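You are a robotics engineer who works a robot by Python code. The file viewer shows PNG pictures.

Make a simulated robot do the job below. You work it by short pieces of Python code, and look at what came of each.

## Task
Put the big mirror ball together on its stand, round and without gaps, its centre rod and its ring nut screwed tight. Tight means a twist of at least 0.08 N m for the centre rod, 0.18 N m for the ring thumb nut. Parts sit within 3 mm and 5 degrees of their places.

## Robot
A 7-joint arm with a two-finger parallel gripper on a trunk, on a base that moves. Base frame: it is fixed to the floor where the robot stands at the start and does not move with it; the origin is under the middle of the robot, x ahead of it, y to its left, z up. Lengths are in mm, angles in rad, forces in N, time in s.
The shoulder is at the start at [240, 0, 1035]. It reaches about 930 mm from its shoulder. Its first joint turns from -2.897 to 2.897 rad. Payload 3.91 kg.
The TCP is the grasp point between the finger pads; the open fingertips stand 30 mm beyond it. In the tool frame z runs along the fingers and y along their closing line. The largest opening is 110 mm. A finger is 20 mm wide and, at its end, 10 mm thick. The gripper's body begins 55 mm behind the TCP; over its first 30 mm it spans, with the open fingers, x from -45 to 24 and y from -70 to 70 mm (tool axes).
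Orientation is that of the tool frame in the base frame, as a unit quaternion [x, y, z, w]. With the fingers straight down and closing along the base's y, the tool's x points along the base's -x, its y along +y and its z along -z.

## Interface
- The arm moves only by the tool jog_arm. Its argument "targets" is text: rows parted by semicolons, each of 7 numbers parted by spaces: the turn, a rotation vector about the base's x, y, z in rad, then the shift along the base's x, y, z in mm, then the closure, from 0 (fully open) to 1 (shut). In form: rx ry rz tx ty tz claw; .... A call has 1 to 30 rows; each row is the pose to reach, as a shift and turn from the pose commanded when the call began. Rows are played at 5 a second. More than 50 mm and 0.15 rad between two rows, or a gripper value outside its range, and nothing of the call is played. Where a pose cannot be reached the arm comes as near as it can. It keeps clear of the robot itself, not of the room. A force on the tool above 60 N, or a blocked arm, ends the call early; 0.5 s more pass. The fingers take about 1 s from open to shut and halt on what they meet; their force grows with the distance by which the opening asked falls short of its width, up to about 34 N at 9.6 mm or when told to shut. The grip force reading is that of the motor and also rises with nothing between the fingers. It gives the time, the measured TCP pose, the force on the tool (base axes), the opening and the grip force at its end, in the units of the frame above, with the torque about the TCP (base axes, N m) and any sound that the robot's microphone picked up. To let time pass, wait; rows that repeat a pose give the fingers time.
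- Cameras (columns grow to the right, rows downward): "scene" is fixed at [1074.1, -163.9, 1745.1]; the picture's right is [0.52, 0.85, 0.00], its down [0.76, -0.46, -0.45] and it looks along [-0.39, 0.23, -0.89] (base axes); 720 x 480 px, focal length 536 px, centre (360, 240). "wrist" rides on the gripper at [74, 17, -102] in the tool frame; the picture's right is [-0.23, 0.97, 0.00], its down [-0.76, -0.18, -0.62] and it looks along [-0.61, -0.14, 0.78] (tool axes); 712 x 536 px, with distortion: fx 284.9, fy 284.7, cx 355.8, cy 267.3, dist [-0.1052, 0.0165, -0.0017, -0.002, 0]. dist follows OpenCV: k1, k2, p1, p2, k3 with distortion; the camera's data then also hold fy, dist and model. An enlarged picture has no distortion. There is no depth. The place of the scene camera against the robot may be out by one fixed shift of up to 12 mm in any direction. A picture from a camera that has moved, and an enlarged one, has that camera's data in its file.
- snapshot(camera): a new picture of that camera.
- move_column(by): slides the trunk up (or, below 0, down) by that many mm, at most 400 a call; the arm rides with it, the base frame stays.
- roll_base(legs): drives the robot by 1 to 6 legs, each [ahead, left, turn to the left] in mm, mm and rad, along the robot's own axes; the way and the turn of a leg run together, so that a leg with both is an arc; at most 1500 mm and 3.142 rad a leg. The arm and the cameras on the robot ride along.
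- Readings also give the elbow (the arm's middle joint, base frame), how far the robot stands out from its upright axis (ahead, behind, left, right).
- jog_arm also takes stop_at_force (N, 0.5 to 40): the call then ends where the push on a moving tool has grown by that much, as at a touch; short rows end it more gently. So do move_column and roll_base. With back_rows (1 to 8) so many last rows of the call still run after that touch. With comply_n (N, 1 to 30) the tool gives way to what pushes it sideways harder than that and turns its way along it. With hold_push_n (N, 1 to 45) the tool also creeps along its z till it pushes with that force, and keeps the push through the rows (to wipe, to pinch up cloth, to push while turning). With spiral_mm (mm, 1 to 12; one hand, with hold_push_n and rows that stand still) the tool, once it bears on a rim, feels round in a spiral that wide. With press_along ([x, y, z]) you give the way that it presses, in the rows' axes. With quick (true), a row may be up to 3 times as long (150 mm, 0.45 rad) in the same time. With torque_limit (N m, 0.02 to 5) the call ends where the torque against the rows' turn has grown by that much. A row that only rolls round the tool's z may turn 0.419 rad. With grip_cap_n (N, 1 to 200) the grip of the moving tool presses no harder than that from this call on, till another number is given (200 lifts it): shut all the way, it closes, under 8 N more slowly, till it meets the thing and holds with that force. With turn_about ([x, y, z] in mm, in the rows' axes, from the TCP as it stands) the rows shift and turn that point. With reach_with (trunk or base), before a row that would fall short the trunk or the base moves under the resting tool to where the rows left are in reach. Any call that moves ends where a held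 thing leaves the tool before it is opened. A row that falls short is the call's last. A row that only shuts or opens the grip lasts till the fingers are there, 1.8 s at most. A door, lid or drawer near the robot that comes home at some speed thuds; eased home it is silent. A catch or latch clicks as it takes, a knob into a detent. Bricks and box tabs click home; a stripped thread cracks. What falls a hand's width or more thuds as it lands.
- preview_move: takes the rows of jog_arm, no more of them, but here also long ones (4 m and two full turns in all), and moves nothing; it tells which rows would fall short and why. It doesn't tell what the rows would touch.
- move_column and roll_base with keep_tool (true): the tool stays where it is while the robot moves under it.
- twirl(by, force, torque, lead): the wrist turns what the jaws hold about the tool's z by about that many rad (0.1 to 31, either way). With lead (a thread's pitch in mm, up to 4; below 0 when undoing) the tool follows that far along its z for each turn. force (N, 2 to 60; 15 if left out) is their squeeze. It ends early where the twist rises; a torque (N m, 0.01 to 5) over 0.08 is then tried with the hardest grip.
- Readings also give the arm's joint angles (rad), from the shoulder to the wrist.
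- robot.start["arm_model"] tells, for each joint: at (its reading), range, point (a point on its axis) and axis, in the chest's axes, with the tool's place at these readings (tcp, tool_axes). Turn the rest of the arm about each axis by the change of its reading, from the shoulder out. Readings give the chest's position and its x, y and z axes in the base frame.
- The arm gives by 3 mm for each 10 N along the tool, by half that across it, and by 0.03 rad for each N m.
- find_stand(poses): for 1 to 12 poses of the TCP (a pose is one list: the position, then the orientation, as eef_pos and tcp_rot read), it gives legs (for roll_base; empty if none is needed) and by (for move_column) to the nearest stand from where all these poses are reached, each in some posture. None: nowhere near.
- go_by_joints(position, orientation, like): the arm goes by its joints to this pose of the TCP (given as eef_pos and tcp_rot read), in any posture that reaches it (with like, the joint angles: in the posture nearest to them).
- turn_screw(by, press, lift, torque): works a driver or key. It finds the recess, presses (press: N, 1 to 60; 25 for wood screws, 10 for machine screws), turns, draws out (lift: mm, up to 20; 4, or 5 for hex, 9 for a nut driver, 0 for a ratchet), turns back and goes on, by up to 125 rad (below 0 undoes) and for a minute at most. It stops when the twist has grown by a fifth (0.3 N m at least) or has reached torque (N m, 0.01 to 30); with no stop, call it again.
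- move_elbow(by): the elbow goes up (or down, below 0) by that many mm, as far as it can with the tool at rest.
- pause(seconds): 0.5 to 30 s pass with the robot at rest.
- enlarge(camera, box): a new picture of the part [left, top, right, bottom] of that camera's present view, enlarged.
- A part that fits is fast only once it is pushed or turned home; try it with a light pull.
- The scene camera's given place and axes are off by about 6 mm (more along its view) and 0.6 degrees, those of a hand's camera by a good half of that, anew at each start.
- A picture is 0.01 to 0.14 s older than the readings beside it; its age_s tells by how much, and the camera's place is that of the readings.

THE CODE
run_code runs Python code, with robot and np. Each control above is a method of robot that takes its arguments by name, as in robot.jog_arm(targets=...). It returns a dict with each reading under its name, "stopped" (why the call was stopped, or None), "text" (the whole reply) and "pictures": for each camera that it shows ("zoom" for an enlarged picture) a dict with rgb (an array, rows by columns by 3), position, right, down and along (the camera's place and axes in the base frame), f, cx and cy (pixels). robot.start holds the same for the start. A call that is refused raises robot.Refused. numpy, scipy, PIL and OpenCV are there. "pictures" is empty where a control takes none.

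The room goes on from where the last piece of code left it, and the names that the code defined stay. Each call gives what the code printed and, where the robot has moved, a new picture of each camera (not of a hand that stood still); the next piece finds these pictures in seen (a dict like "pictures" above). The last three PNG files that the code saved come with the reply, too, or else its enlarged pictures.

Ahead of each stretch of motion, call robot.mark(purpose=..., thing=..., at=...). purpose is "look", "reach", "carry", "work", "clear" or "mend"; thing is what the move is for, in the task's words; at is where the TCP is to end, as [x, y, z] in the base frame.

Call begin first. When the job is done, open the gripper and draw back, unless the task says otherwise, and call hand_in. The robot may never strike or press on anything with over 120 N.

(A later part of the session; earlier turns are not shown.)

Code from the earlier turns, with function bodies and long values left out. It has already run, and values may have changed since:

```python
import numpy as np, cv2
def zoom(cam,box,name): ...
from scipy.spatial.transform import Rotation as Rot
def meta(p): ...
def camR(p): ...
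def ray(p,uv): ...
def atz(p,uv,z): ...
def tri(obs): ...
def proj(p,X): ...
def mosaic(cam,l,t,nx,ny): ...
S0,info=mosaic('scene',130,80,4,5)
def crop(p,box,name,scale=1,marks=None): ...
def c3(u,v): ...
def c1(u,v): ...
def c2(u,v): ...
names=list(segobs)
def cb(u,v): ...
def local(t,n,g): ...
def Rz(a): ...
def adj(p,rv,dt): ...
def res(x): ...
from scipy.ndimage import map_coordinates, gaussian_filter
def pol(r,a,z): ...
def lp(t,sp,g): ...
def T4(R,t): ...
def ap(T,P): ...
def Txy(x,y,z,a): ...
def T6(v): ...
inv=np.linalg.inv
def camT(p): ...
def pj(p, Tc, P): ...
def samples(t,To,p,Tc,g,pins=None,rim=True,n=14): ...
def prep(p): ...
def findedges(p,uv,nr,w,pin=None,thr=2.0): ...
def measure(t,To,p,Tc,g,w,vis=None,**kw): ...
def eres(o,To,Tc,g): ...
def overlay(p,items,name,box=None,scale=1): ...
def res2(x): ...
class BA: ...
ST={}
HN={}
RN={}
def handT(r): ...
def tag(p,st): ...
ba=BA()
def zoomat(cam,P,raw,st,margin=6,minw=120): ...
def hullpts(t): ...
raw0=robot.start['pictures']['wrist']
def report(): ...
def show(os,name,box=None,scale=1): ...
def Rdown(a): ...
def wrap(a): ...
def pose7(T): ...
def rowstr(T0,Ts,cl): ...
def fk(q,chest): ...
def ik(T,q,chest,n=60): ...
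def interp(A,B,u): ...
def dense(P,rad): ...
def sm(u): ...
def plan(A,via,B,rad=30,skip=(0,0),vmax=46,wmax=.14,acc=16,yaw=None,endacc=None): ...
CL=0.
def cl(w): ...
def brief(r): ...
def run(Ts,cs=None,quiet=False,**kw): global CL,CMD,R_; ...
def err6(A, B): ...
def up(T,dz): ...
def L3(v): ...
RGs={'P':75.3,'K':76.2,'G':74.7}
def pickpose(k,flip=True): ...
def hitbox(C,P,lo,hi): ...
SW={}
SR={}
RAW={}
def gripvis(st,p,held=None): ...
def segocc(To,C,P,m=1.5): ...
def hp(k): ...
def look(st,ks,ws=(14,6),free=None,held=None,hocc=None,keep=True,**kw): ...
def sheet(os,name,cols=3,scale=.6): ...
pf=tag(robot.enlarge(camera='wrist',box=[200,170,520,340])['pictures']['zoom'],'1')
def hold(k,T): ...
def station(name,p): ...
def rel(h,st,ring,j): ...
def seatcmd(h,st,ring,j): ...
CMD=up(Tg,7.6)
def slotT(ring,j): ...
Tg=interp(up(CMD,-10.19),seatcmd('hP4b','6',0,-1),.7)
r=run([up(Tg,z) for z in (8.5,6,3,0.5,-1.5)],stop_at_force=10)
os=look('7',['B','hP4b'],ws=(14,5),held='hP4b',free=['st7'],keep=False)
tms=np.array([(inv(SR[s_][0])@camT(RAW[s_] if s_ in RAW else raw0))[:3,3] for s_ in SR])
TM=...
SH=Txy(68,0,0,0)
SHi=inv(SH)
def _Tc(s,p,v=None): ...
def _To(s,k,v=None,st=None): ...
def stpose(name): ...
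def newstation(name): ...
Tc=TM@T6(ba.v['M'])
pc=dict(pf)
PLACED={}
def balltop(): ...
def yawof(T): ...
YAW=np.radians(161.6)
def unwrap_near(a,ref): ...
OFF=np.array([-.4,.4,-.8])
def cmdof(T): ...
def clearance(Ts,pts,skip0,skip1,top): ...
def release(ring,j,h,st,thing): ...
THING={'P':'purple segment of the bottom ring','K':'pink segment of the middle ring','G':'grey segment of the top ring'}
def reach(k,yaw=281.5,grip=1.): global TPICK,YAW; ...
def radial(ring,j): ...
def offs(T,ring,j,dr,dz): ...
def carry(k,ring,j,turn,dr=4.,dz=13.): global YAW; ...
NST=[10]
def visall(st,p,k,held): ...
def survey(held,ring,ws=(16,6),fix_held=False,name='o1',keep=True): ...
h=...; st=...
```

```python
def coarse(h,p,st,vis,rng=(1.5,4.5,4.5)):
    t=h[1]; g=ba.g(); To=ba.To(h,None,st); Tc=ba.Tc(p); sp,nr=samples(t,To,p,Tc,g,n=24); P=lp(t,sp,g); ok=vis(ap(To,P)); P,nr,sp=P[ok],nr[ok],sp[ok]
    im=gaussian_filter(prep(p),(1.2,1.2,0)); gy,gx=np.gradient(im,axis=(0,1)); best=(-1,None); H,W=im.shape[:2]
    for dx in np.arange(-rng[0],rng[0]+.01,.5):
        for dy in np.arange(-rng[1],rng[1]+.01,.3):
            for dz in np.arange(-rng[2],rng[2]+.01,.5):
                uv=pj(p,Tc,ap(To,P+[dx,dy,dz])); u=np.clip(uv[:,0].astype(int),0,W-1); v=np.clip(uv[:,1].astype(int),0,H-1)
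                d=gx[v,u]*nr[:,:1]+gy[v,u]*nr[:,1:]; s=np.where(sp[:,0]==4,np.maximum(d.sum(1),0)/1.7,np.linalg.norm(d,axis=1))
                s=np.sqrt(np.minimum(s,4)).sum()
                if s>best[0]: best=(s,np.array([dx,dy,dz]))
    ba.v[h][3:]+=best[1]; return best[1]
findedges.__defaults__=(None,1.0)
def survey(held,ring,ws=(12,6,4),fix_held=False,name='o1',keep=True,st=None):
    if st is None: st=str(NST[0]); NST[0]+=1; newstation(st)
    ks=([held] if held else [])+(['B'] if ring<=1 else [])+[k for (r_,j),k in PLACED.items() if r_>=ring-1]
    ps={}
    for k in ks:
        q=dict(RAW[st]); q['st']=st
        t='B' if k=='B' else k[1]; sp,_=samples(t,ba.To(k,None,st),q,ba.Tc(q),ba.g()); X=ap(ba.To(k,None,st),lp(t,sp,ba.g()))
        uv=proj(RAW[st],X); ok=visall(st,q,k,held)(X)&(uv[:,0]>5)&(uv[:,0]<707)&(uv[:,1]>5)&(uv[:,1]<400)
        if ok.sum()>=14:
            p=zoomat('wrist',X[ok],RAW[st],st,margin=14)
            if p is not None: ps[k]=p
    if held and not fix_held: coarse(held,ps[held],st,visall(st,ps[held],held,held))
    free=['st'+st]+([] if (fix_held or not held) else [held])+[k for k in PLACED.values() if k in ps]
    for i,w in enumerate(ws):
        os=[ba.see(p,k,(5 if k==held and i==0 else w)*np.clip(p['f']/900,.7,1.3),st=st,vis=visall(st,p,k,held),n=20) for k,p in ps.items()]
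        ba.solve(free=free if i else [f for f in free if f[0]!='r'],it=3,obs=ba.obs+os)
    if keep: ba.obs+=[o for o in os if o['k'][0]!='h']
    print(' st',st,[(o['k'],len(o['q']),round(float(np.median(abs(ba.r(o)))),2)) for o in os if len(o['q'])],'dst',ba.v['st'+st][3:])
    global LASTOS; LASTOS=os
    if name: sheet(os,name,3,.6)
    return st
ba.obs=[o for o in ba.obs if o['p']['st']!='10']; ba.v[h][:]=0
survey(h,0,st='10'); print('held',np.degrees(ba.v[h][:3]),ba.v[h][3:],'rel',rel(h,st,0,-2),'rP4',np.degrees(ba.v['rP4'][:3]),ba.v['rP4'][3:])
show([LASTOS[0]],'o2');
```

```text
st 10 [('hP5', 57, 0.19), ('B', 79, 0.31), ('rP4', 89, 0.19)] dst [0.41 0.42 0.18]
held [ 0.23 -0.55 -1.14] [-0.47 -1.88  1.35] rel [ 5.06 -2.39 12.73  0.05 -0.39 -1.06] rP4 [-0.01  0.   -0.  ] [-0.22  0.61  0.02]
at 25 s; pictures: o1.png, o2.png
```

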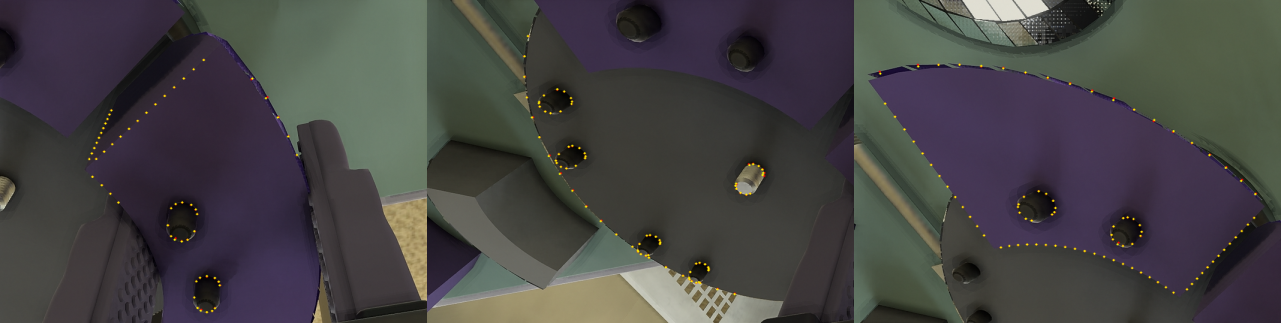

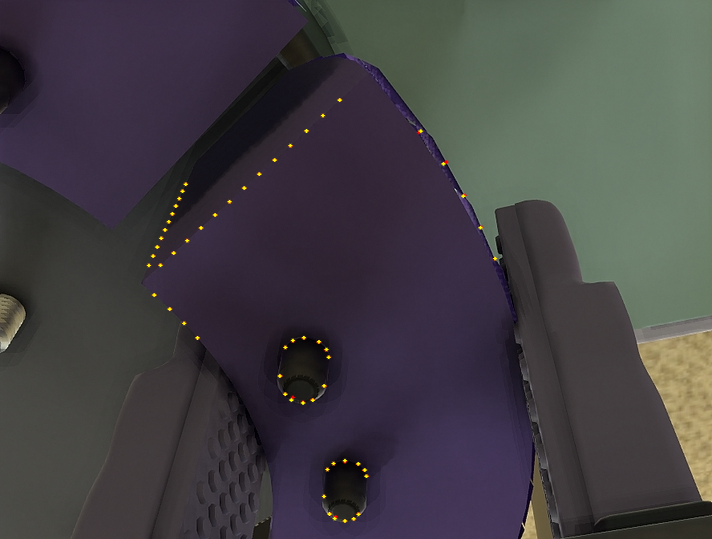

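```python
def pinbias(ring,j):
    # where the two pins that this segment stands on really are, against their nominal place
    if ring==0: return np.zeros(3)
    S=slotT(ring,j); d=[]
    for (r_,jj),k in PLACED.items():
        if r_!=ring-1: continue
        for s_ in (-1,1):
            pl=pol(68,s_*np.radians(10),40); nom=ap(slotT(r_,jj),pl); loc=ap(inv(S),nom)
            if abs(np.arctan2(loc[1],loc[0]))<.45: d.append(ap(ba.To(k),pl)-nom)
    d=np.mean(d,0); d[2]=0; return d
def seat(h,st,ring,j,gain=.85):
    global CMD
    e=rel(h,st,ring,j); Tg=seatcmd(h,st,ring,j); Tg[:3,3]+=pinbias(ring,j)*.8
    want=slotT(ring,j)@inv(inv(ba.Th(st))@ba.To(h,None,st))      # true hand pose when seated
    Tg=interp(cmdof(want),Tg,gain)
    pre=[offs(Tg,ring,j,max(e[0],0)*.45,max(e[2]-1.5,10.5))] if e[0]>2 or abs(e[1])>2 else []
    Ts=pre+[offs(Tg,ring,j,0,z) for z in (10,8,4.5,1,-2.2)]
    r=run(Ts,stop_at_force=7); dz=r['eef_pos'][2]-want[2,3]
    if r['stopped']: CMD=up(Tg,r['eef_pos'][2]-OFF[2]-Tg[2,3])
    print(' seat: hand err',err6(handT(r),want))
    return dz<2.8
ok=seat(h,st,0,-2); print(ok)
st=survey(h,0,fix_held=True,keep=False); print('rel',rel(h,st,0,-2))
```

```text
t 26.8 pos [612.1, 36.6, 880.4] F [-0.3, 1.0, 5.7] M [0.06, 0.09, 0.03] w 41.2 g 34.0 elb [393.0, 319.1, 1126.3] q [-1.23  1.82  1.55  2.24  1.36  1.44 -1.22] | stop: None 
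 seat: hand err [ 0.43  0.27 -0.26 -0.06 -0.06 -0.01]
True
 st 11 [('hP5', 31, 0.44), ('B', 78, 0.43), ('rP4', 77, 0.27)] dst [-0.11  0.48 -0.05]
rel [-0.62  0.46 -0.51  0.11 -0.11 -0.07]
at 27 s; pictures: scene, wrist, o1.png
```

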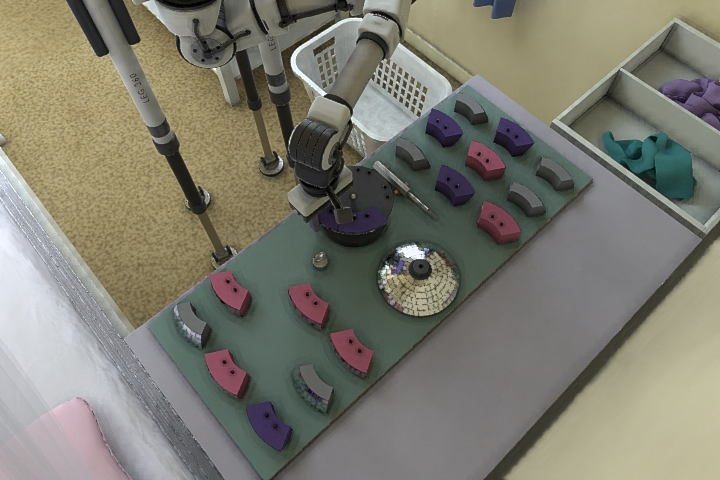

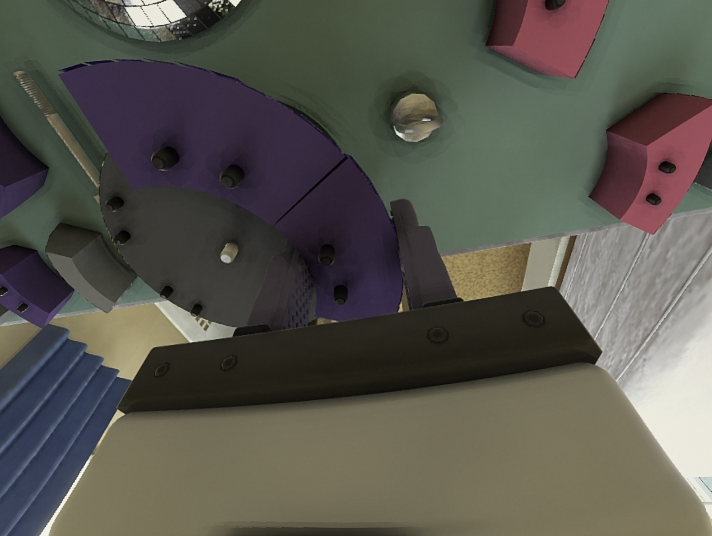

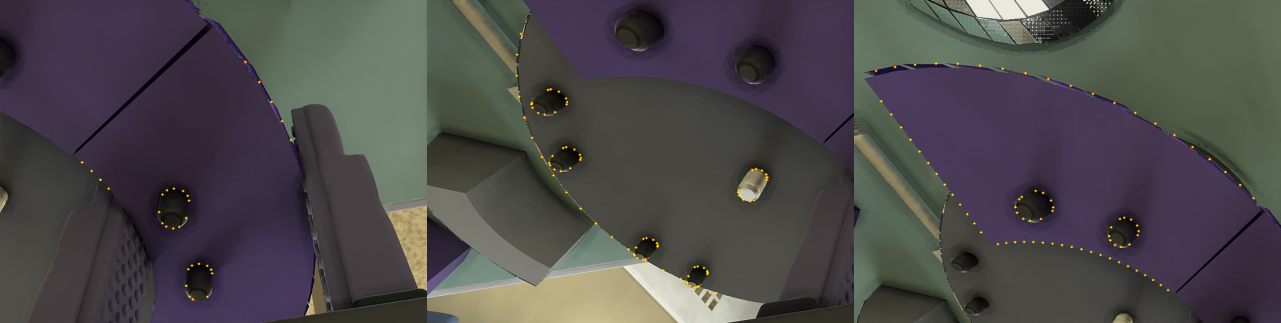

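```python
def fetch(k,ring,j,turn,yaw=281.5,grip=1.):
    global h,st,CUR
    if not reach(k,yaw,grip): print('GRIP FAILED'); return False
    h=carry(k,ring,j,turn); CUR=(ring,j)
    if R_['stopped'] or not 36<R_['gripper_width']<47: print('CARRY PROBLEM'); return False
    st=survey(h,ring); e=rel(h,st,ring,j); m=np.median(abs(ba.r(LASTOS[0])))
    print(' held',np.degrees(ba.v[h][:3]),ba.v[h][3:],'rel',e)
    return m<.45 and len(LASTOS[0]['q'])>=25 and abs(e[3:]).max()<3.5 and abs(e[1])<4.5
release(0,-2,h,st,THING['P'])
if fetch('P6',0,-3,-60): ok=seat(h,st,0,-3); print(ok)
```

```text
t 32.6 pos [884.8, -224.8, 805.2] F [-0.8, -0.1, 0.4] M [-0.02, 0.01, 0.0] w 41.4 g 34.3 elb [601.0, -3.5, 1047.6] q [-0.08  1.62  1.78  0.86  1.4   1.45 -0.96] | stop: None 
 rows 15 grip err [-0.38  2.45 -1.82  0.24 -0.09  0.05]
t 36.4 pos [535.8, 57.2, 894.2] F [0.0, -0.5, -1.1] M [-0.02, -0.02, 0.01] w 41.4 g 33.7 elb [321.4, 352.1, 1085.7] q [-1.44  1.7   1.39  2.46  1.35  1.59 -0.19] | stop: None 
 rows 17
 st 12 [('hP6', 43, 0.18), ('B', 47, 0.37), ('rP4', 76, 0.24), ('rP5', 75, 0.17)] dst [-0.72  0.09 -0.4 ]
 held [-0.07 -0.39 -0.22] [-0.47 -0.82  1.3 ] rel [ 3.75 -0.52 14.13 -0.25 -0.5  -0.24]
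t 37.9 pos [537.9, 58.7, 880.3] F [-0.8, -0.2, 6.2] M [0.05, 0.04, -0.02] w 41.4 g 33.8 elb [322.6, 348.6, 1080.6] q [-1.44  1.68  1.44  2.46  1.41  1.57 -0.19] | stop: None 
 seat: hand err [-0.01 -0.63 -0.44  0.12 -0.06 -0.24]
True
at 38 s; pictures: scene, wrist, o1.png
```

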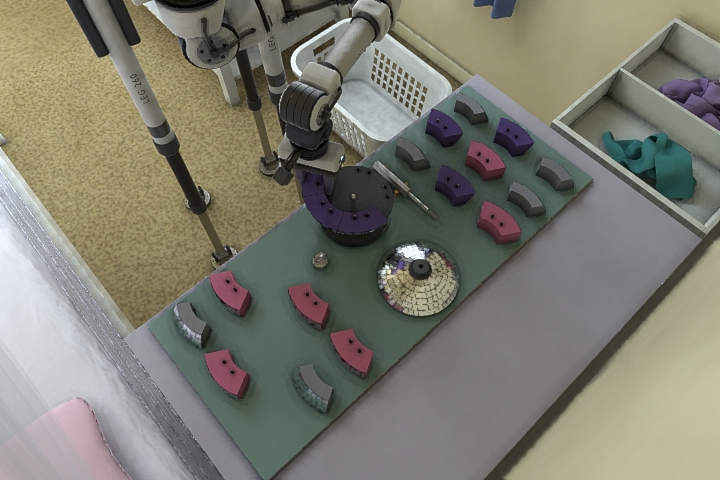

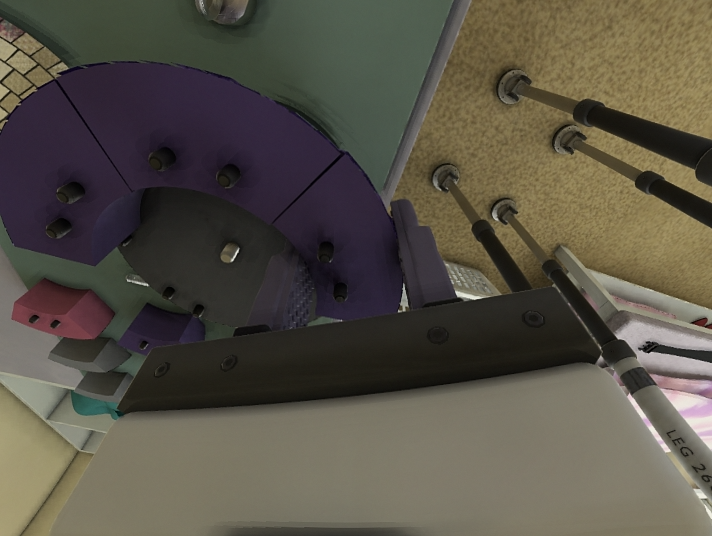

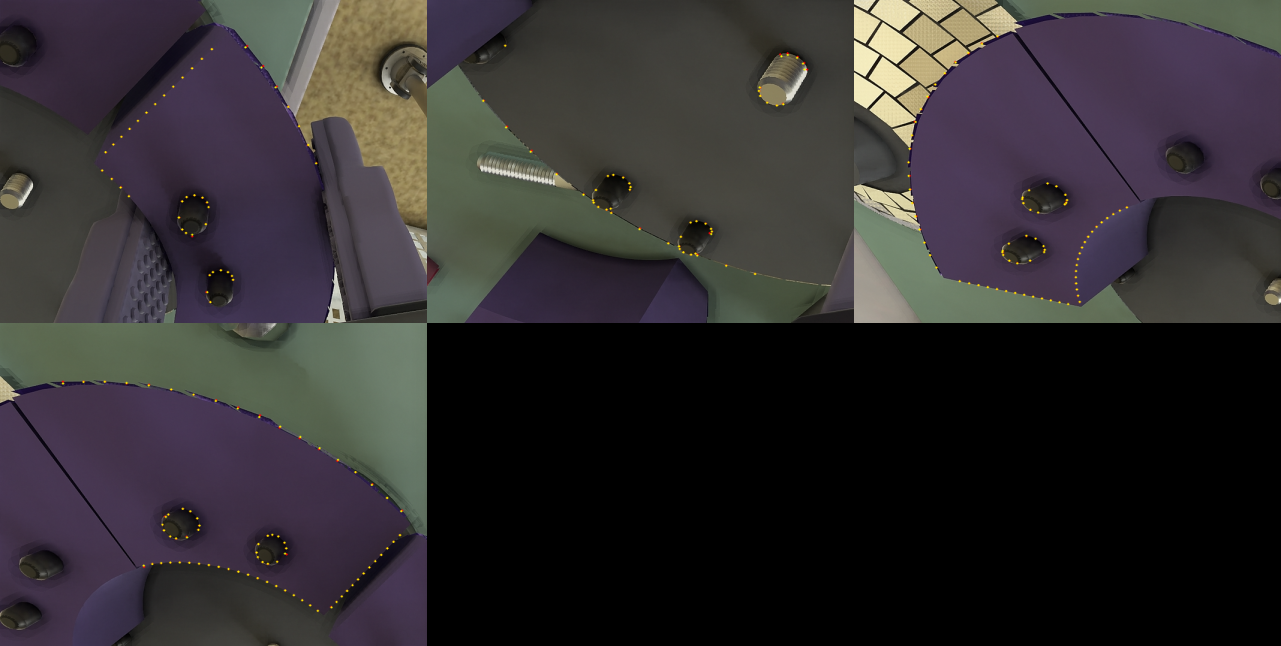

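```python
ba.solve(it=2); report()
OFF=np.array([0,.3,-1.])
release(0,-3,h,st,THING['P'])
ok=False
if fetch('P3',0,0,-60): ok=seat(h,st,0,0); print(ok)
```

```text
{'ri': 55.882, 'hi': 0.518, 'ho': 0.518, 'h': 39.997, 'roPb': 78.399, 'roPt': 97.519, 'roKb': 96.202, 'roKt': 97.004, 'roGb': 95.998, 'roGt': 78.888, 'rp': 67.919, 'ap': 0.175, 'hp': 7.548, 'pr': 3.171, 'pt': 2.391, 'pc': 2.651, 'rB': 79.308, 'rs': 3.169, 'hs': 11.699}
M [-0.17 -0.04 -0.04] [ 1.4  -1.85 -1.17] sd [0.04 0.07 0.08] [0.25 1.14 1.41]
S [ 0.46 -0.66 -0.55] [10.78  4.94 -5.87] sd [0.05 0.07 0.09] [1.41 1.23 2.03]
ZM [768.16] [1.82] B [593.99 110.37 843.17] 11.681217198730659 [0.27 0.24 1.8  0.  ]
t 43.3 pos [647.6, 322.6, 806.0] F [-0.5, 0.3, -0.3] M [0.03, -0.02, 0.04] w 41.6 g 33.3 elb [286.9, 355.7, 1038.5] q [-1.53  1.58  1.64  1.73  1.57  1.5  -0.4 ] | stop: None 
 rows 14 grip err [ 1.01 -2.18 -1.16  0.1   0.13 -0.07]
t 46.4 pos [652.8, 163.4, 894.8] F [0.5, 0.3, -0.8] M [0.0, -0.01, 0.03] w 41.6 g 34.0 elb [339.5, 343.0, 1077.3] q [-1.39  1.67  1.47  2.    1.44  1.62  0.22] | stop: None 
 rows 14
 st 13 [('hP3', 52, 0.21), ('B', 44, 0.56), ('rP4', 68, 0.35), ('rP5', 44, 0.39), ('rP6', 79, 0.13)] dst [0.09 0.55 0.33]
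 held [ 0.13 -0.05  0.26] [-0.15  0.83  0.61] rel [ 2.92  1.88 12.34  0.2  -0.14  0.18]
t 48.1 pos [651.7, 159.4, 880.7] F [0.1, -0.4, 4.9] M [0.12, 0.16, 0.03] w 41.6 g 33.9 elb [341.7, 344.4, 1068.1] q [-1.38  1.66  1.49  2.01  1.46  1.61  0.21] | stop: None 
 seat: hand err [ 0.82 -0.58 -0.86 -0.13  0.04  0.16]
True
at 48 s; pictures: scene, wrist, o1.png
```

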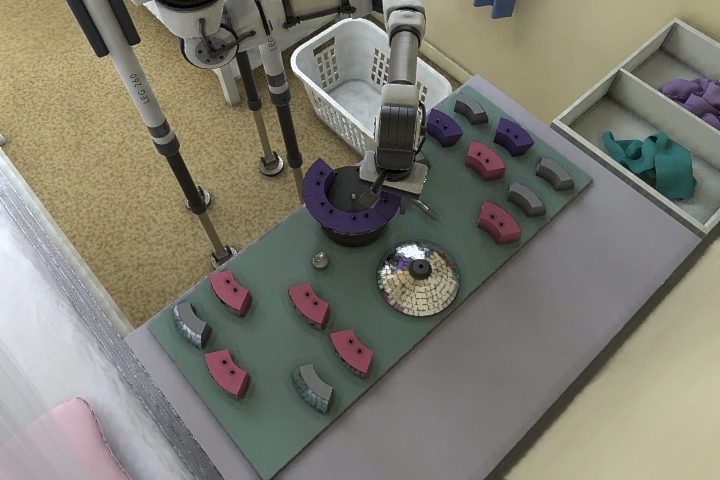

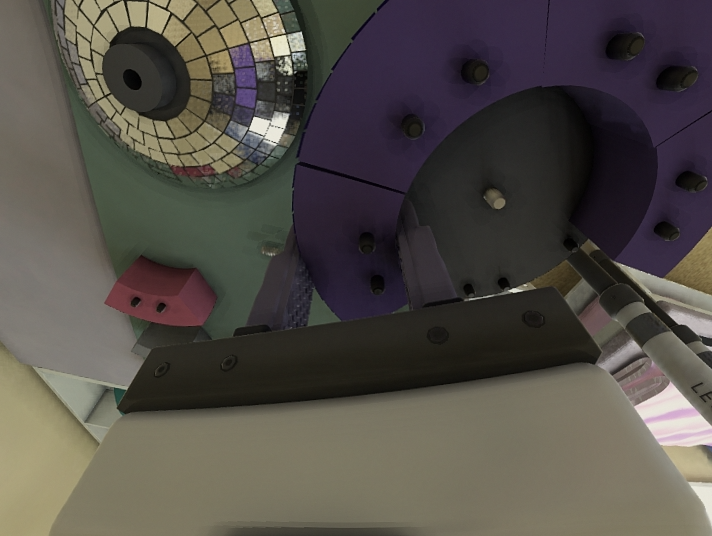

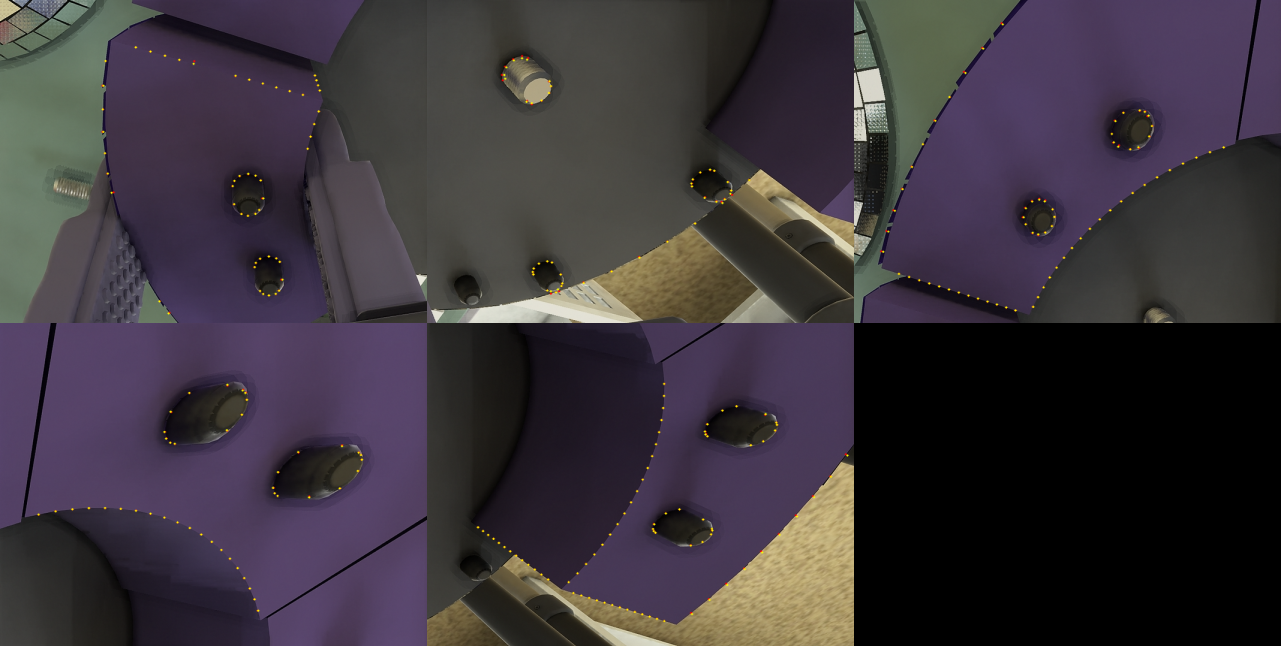

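```python
def calcam(p):
    q=dict(p); Tc=ba.Tc(p); q['position']=Tc[:3,3]; q['right'],q['down'],q['along']=Tc[:3,:3].T; return q
Sc=calcam(S0)
capc=atz(Sc,((419.2-130)*6,(268.5-80)*6),828); nutc=atz(Sc,((320-130)*6,(260-80)*6),785)
rodA=atz(Sc,(1400+140/2,440+130/2),783); rodB=atz(Sc,(1400+875/2,440+773/2),783); print(capc,nutc,rodA,rodB)
XT={'cap':[],'nut':[],'rod':[]}
def extras(st):
    cube=np.array([[a,b,c] for a in(-1,1) for b in(-1,1) for c in(-1,1)])
    q=dict(RAW[st]); q['st']=st
    for nme,P,c in (('cap',capc+cube*[25,25,15],capc),('nut',nutc+cube*18,nutc),('rod',np.vstack([rodA+cube*10,rodB+cube*8]),rodB)):
        uv=proj(RAW[st],c)[0]; z=ap(inv(ba.Tc(q)),c)[2]
        if z>30 and 15<uv[0]<700 and 15<uv[1]<330 and visall(st,q,'B',h if h and h[0]=='h' else None)(c[None])[0]:
            p=zoomat('wrist',P,RAW[st],st)
            if p is not None: XT[nme].append(p)
def cycle(k,ring,j,turn,yaw=281.5,grip=1.):
    release(*CUR,h,st,THING[h[1]])
    if not fetch(k,ring,j,turn,yaw,grip): print('STOP: check'); return False
    extras(st)
    ok=seat(h,st,ring,j); print(k,'seated' if ok else 'NOT SEATED'); return ok
ok=cycle('P2',0,1,0) and cycle('P1',0,2,60)
```

```text
[781.94 143.47 828.  ] [652.01  -1.38 785.  ] [509.23 212.9  783.  ] [688.99 251.91 783.  ]
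t 53.8 pos [609.4, 510.3, 808.3] F [0.1, -0.4, -0.3] M [0.02, 0.0, -0.02] w 41.5 g 34.5 elb [279.3, 359.6, 1029.8] q [-1.55  1.55  1.61  1.22  1.58  1.53  0.13] | stop: None 
 rows 15 grip err [ 1.36 -0.52  1.14  0.    0.   -0.2 ]
t 57.0 pos [576.7, 186.0, 894.8] F [-0.9, -0.1, -0.2] M [0.0, 0.03, -0.03] w 41.6 g 33.8 elb [258.3, 354.9, 1098.2] q [-1.62  1.73  1.47  2.2   1.38  1.56 -0.79] | stop: None 
 rows 14
 st 14 [('hP2', 55, 0.48), ('rP4', 44, 1.1), ('rP5', 63, 0.92), ('rP6', 28, 0.57), ('rP3', 66, 0.22)] dst [-0.04  0.57 -0.18]
 held [-0.23 -0.39  0.56] [ 0.11  1.43 -0.44] rel [ 1.85  3.12 12.34 -0.02 -0.34  0.69]
STOP: check
at 57 s; pictures: scene, wrist, o1.png
```

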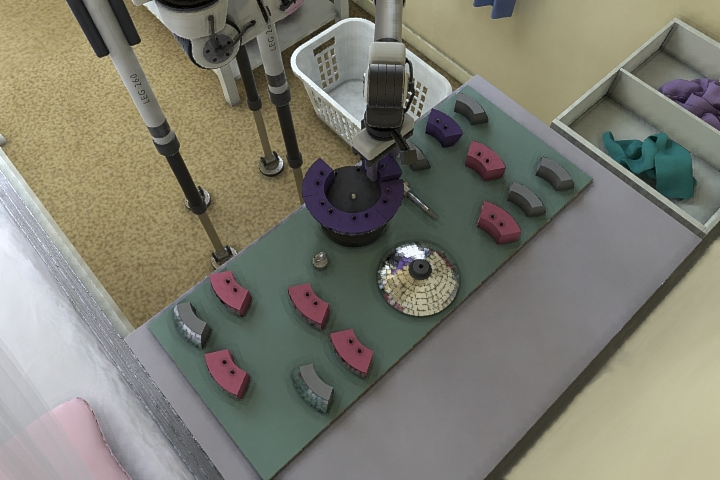

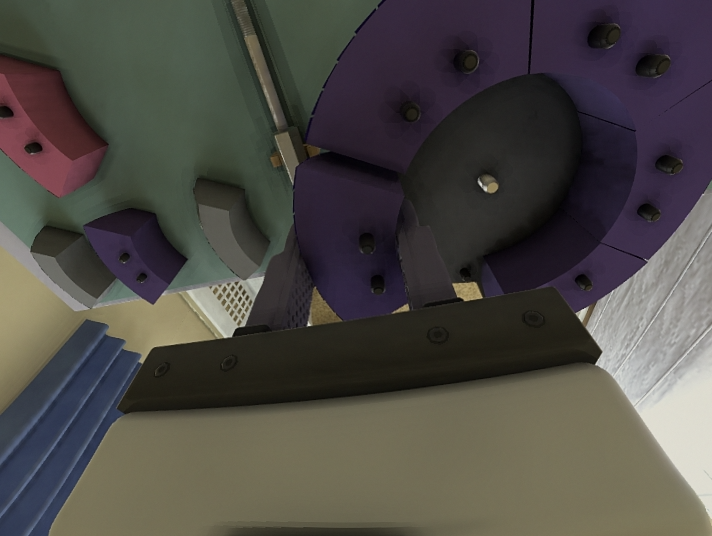

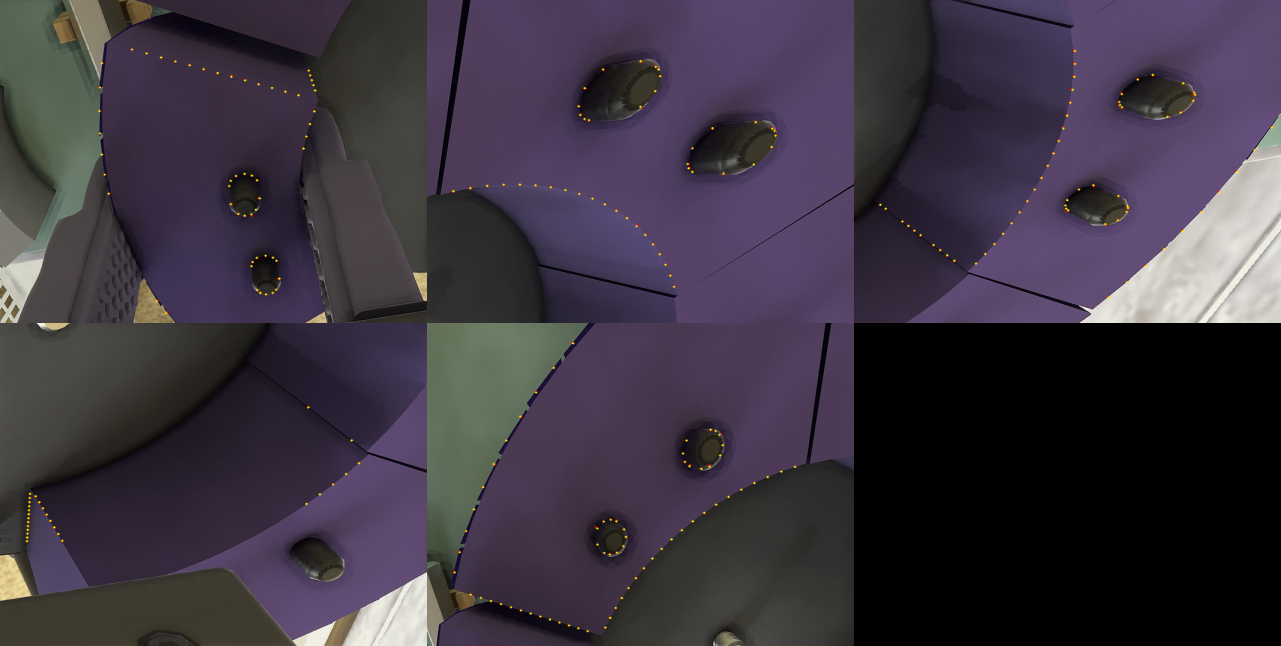

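```python
def fetch(k,ring,j,turn,yaw=281.5,grip=1.):
    global h,st,CUR
    if not reach(k,yaw,grip): print('GRIP FAILED'); return False
    nb=sum((ring,(j+d)%6) in PLACED for d in (-1,1))
    h=carry(k,ring,j,turn,dr=[0,6,8.5][nb]); CUR=(ring,j)
    if R_['stopped'] or not 36<R_['gripper_width']<47: print('CARRY PROBLEM'); return False
    st=survey(h,ring); e=rel(h,st,ring,j); m=np.median(abs(ba.r(LASTOS[0])))
    print(' held',np.degrees(ba.v[h][:3]),ba.v[h][3:],'rel',e)
    return m<.7 and len(LASTOS[0]['q'])>=25 and abs(e[3:]).max()<3.5 and abs(e[1])<4.5
def seat(h,st,ring,j,gain=.9):
    global CMD
    e=rel(h,st,ring,j); Tg=seatcmd(h,st,ring,j); pb=pinbias(ring,j)*.8; Tg[:3,3]+=pb
    want=slotT(ring,j)@inv(inv(ba.Th(st))@ba.To(h,None,st)); want[:3,3]+=pb
    Tg=interp(cmdof(want),Tg,gain)
    pre=[offs(Tg,ring,j,max(e[0],0)*.65,max(e[2]-.7,11)),offs(Tg,ring,j,max(e[0],0)*.2,11)] if e[0]>4 else [offs(Tg,ring,j,max(e[0],0)*.45,max(e[2]-1.5,10.5))]
    Ts=pre+[offs(Tg,ring,j,0,z) for z in (10,8,4.5,1,-2.2)]
    r=run(Ts,stop_at_force=7); dz=r['eef_pos'][2]-want[2,3]
    if r['stopped']: CMD=up(Tg,r['eef_pos'][2]-OFF[2]-Tg[2,3])
    print(' seat: hand err',err6(handT(r),want))
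    return dz<2.8
extras(st)
ok=seat(h,st,0,1) and cycle('P1',0,2,60)
```

```text
t 59.1 pos [579.6, 186.1, 883.0] F [-0.4, 0.0, 0.5] M [-0.03, -0.01, -0.03] w 41.6 g 33.6 elb [259.6, 356.9, 1089.5] q [-1.61  1.71  1.5   2.19  1.4   1.54 -0.78] | stop: stopped in row 6: the force on the tool changed by as much as was asked; the commanded pose now lies on the row's line, as far along as the tool got 
 seat: hand err [-0.74  1.51  0.45 -0.03 -0.2  -0.1 ]
t 63.9 pos [509.8, 392.3, 806.4] F [-0.2, 0.7, -0.5] M [0.0, 0.01, 0.0] w 41.7 g 33.9 elb [152.1, 351.0, 1026.4] q [-1.92  1.53  1.62  1.9   1.62  1.53 -0.18] | stop: None 
 rows 12 grip err [ 1.85 -0.88 -0.76 -0.1  -0.13 -0.22]
t 67.0 pos [513.2, 138.1, 893.9] F [0.0, -0.9, -0.8] M [0.01, 0.02, 0.03] w 41.7 g 33.9 elb [225.0, 345.4, 1148.7] q [-1.72  1.86  1.48  2.44  1.31  1.41 -1.96] | stop: None 
 rows 14
 st 15 [('hP1', 57, 0.21), ('rP4', 61, 0.63), ('rP3', 44, 0.58), ('rP2', 43, 0.88)] dst [-0.19  0.98 -0.23]
 held [ 0.09 -0.28  0.15] [0.02 0.54 1.27] rel [ 9.02  0.28 13.83  0.28 -0.36  0.19]
t 69.3 pos [522.8, 134.0, 880.2] F [-0.1, 0.6, -0.2] M [0.02, 0.02, 0.03] w 41.7 g 33.7 elb [232.5, 346.9, 1137.7] q [-1.69  1.84  1.52  2.44  1.36  1.4  -1.99] | stop: stopped in row 7: the force on the tool changed by as much as was asked; the commanded pose now lies on the row's line, as far along as the tool got 
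 seat: hand err [ 0.29 -0.56 -0.67  0.09 -0.21  0.08]
P1 seated
at 69 s; pictures: scene, wrist, o1.png
```

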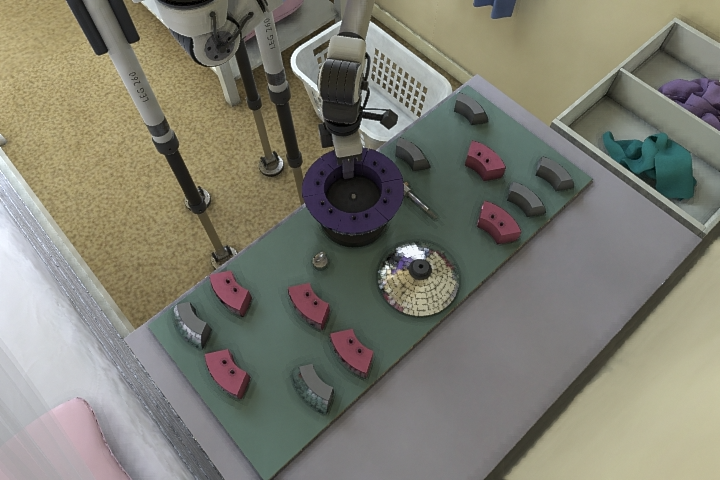

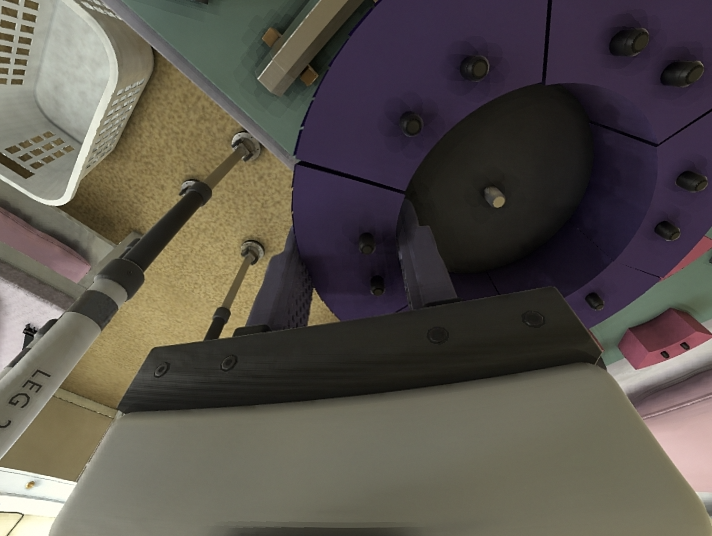

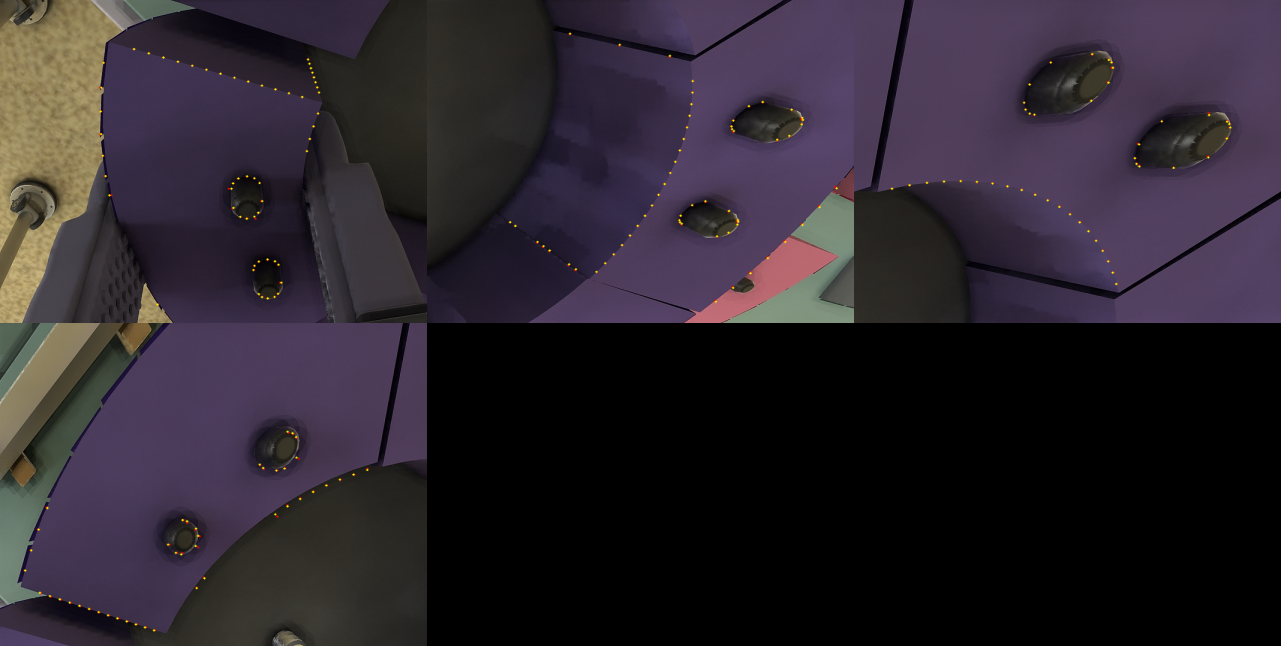

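```python
def capsule(C,P,a,b,rad):
    h_=np.zeros(len(P),bool); d=P-C; d/=np.linalg.norm(d,axis=1)[:,None]
    for u in np.linspace(0,1,12):
        x=np.array(a)*(1-u)+np.array(b)*u-C; h_|=np.linalg.norm(np.cross(d,x),axis=1)<rad
    return h_
def scenecheck(name=None,held=None):
    top=max(r_ for r_,_ in PLACED); ks=[k for (r_,j),k in PLACED.items() if r_>=top-1]
    p=tag(robot.enlarge(camera='scene',box=[285,135,420,245])['pictures']['zoom'],'scene'); C=ba.Tc(p)[:3,3]
    Th=handT(R_); wr=ap(Th,[0,0,-205]); el=np.array(R_['elbow']); sh=np.array(R_['chest position'])+[100,0,0]
    def mk(k):
        def vis(P):
            ok=~(capsule(C,P,sh,el,75)|capsule(C,P,el,wr,70)|capsule(C,P,wr,Th[:3,3],95))
            for o in PLACED.values():
                if o!=k and ba.To(o)[2,3]>ba.To(k)[2,3]-20: ok&=~segocc(ba.To(o),C,P,m=2.)
            return ok
        return vis
    for w in (4,3):
        os=[o for o in (ba.see(p,k,w,vis=mk(k),n=20) for k in ks) if len(o['q'])>=12]
        if not os: return
        ba.obs=[o for o in ba.obs if not(o['p']['st']=='scene' and o['k'] in [x['k'] for x in os])]
        ba.solve(free=[o['k'] for o in os],it=2,obs=ba.obs+os)
    ba.obs+=os
    print(' scene:',[(o['k'],len(o['q']),round(float(np.median(abs(ba.r(o)))),2),ba.v[o['k']][3:].round(1).tolist(),round(float(np.degrees(ba.v[o['k']][2])),1)) for o in os])
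    if name: show(os,name,scale=1.5)
def level(a,b,n): # point n mm from a toward b, at a's height
    d=(b-a)*[1,1,0]; return a+d/np.linalg.norm(d)*n
def reach(k,yaw=281.5,grip=1.):
    global YAW,TPICK
    TPICK=pickpose(k,yaw>200); T=cmdof(TPICK); y1=unwrap_near(yawof(T),np.radians(yaw))
    robot.mark(purpose='reach',thing=THING[k[0]],at=L3(TPICK[:3,3]))
    a=CMD[:3,3].copy(); z1=max(balltop()+30+28,a[2]+60); a[2]=z1; b=T[:3,3].copy(); d=np.linalg.norm((b-a)[:2])
    b[2]=max(z1-max(0,d-150)*.5,905); via=[a,b]; rad=[(22,50),(50,40)]
    if d>220: via=[a,level(a,b,130),b]; rad=[(22,50),(60,60),(50,40)]
    Ts=plan(CMD,via,T,rad=rad,skip=(46,52),yaw=y1-YAW,endacc=10)
    cs=list(np.interp(np.arange(len(Ts)),[3,len(Ts)-6],[CL,cl(64)]))
    r=run(Ts+[T],cs+[grip]); YAW=y1
    print(' rows',len(Ts),'grip err',err6(handT(r),TPICK))
    ok=(not r['stopped']) and 36<r['gripper_width']<47 and r['grip_force']>15
    scenecheck('o2'); return ok
def carry(k,ring,j,turn,dr=4.,dz=13.):
    global YAW
    h=hold(k,TPICK); ba.prior[h]=(np.zeros(6),np.array([.03]*3+[2,2,2.]))
    Tp=slotT(ring,j)@inv(HN[h]); H=offs(cmdof(Tp),ring,j,dr,dz); y1=unwrap_near(yawof(H),YAW+np.radians(turn))
    assert abs(y1-YAW-np.radians(turn))<.1,(np.degrees(y1),np.degrees(YAW))
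    robot.mark(purpose='carry',thing=THING[k[0]],at=L3(Tp[:3,3]))
    has=any(r_==ring for r_,_ in PLACED)
    b=offs(H,ring,j,5 if dr else 0,0)[:3,3]; b[2]=Tp[2,3]+(40+(28 if ring<2 else 22) if has else 40)
    a=CMD[:3,3].copy(); d=np.linalg.norm((b-a)[:2]); a[2]=max(b[2]-max(0,d-190)*.5,a[2]+95); via=[a,b]; rad=[(40,40),(45,16)]
    if d>240: via=[a,level(b,a,150),b]; rad=[(40,40),(50,50),(45,16)]
    Ts=plan(CMD,via,H,rad=rad,skip=(58,50 if has else 20),yaw=y1-YAW,endacc=9)
    # clearance of the held piece's underside over the ball, until it is over its place
    pts=ap(HN[h],np.vstack([pol(r_,np.linspace(-.52,.52,7),z) for r_ in (56,99) for z in (0,)])); top=ba.v['B'][2]+40*ring+(48 if has else 8)-(8 if ring==2 and has else 0); w=1e9
    for A_,B_ in zip([CMD]+Ts[:-1],Ts):
        for u in (0,.5):
            T=interp(A_,B_,u)
            if np.linalg.norm((T[:3,3]-b)[:2])<12: continue
            P=ap(T,pts); w=min(w,np.min(np.maximum(np.linalg.norm(P[:,:2]-ba.v['B'][:2],axis=1)-101,P[:,2]-top)))
    print(' rows',len(Ts),'clearance',round(w,1)); assert w>8
    r=run(Ts); YAW=y1; return h
ok=cycle('K1',1,2,30)
```

```text
t 74.2 pos [626.5, 417.9, 809.4] F [-0.1, -0.7, -0.4] M [-0.01, 0.01, 0.0] w 43.5 g 34.3 elb [268.9, 360.7, 1036.1] q [-1.59  1.55  1.63  1.52  1.59  1.51 -0.14] | stop: None 
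 rows 14 grip err [-0.65 -0.77  2.24  0.02 -0.23  0.07]
 scene: [('rP4', 64, 1.11, [-0.0, 0.3, 0.2], 0.2), ('rP5', 64, 0.18, [-0.2, 0.3, -0.2], -0.1), ('rP6', 64, 0.37, [0.1, 0.6, -0.0], -0.2), ('rP3', 64, 0.72, [0.3, 0.0, 0.3], 0.6), ('rP2', 64, 0.44, [0.3, -0.3, -0.0], -0.4), ('rP1', 71, 0.2, [-0.5, 0.1, -0.0], 0.0)]
 rows 13 clearance 27.2
t 77.2 pos [542.3, 165.7, 935.3] F [0.0, 0.0, -0.8] M [0.01, 0.02, 0.03] w 43.5 g 33.7 elb [230.1, 348.6, 1142.0] q [-1.7   1.83  1.38  2.3   1.25  1.54 -1.34] | stop: None 
 st 16 [('hK1', 86, 0.11), ('rP4', 59, 0.84), ('rP5', 73, 0.4), ('rP6', 23, 0.3), ('rP3', 47, 0.53), ('rP2', 31, 1.26)] dst [ 0.02 -0.3  -0.15]
 held [ 0.12 -0.07 -0.14] [-0.2  -1.48 -2.02] rel [-0.08 -0.41 11.68  0.53 -0.11 -0.08]
t 78.7 pos [542.2, 166.6, 924.2] F [1.1, -0.3, 5.9] M [-0.06, 0.06, 0.03] w 43.5 g 34.1 elb [227.7, 350.3, 1136.9] q [-1.7   1.82  1.4   2.31  1.29  1.52 -1.35] | stop: None 
 seat: hand err [-0.01  0.05  0.02  0.07 -0.44 -0.24]
K1 seated
at 79 s; pictures: scene, wrist, o2.png, o1.png
```

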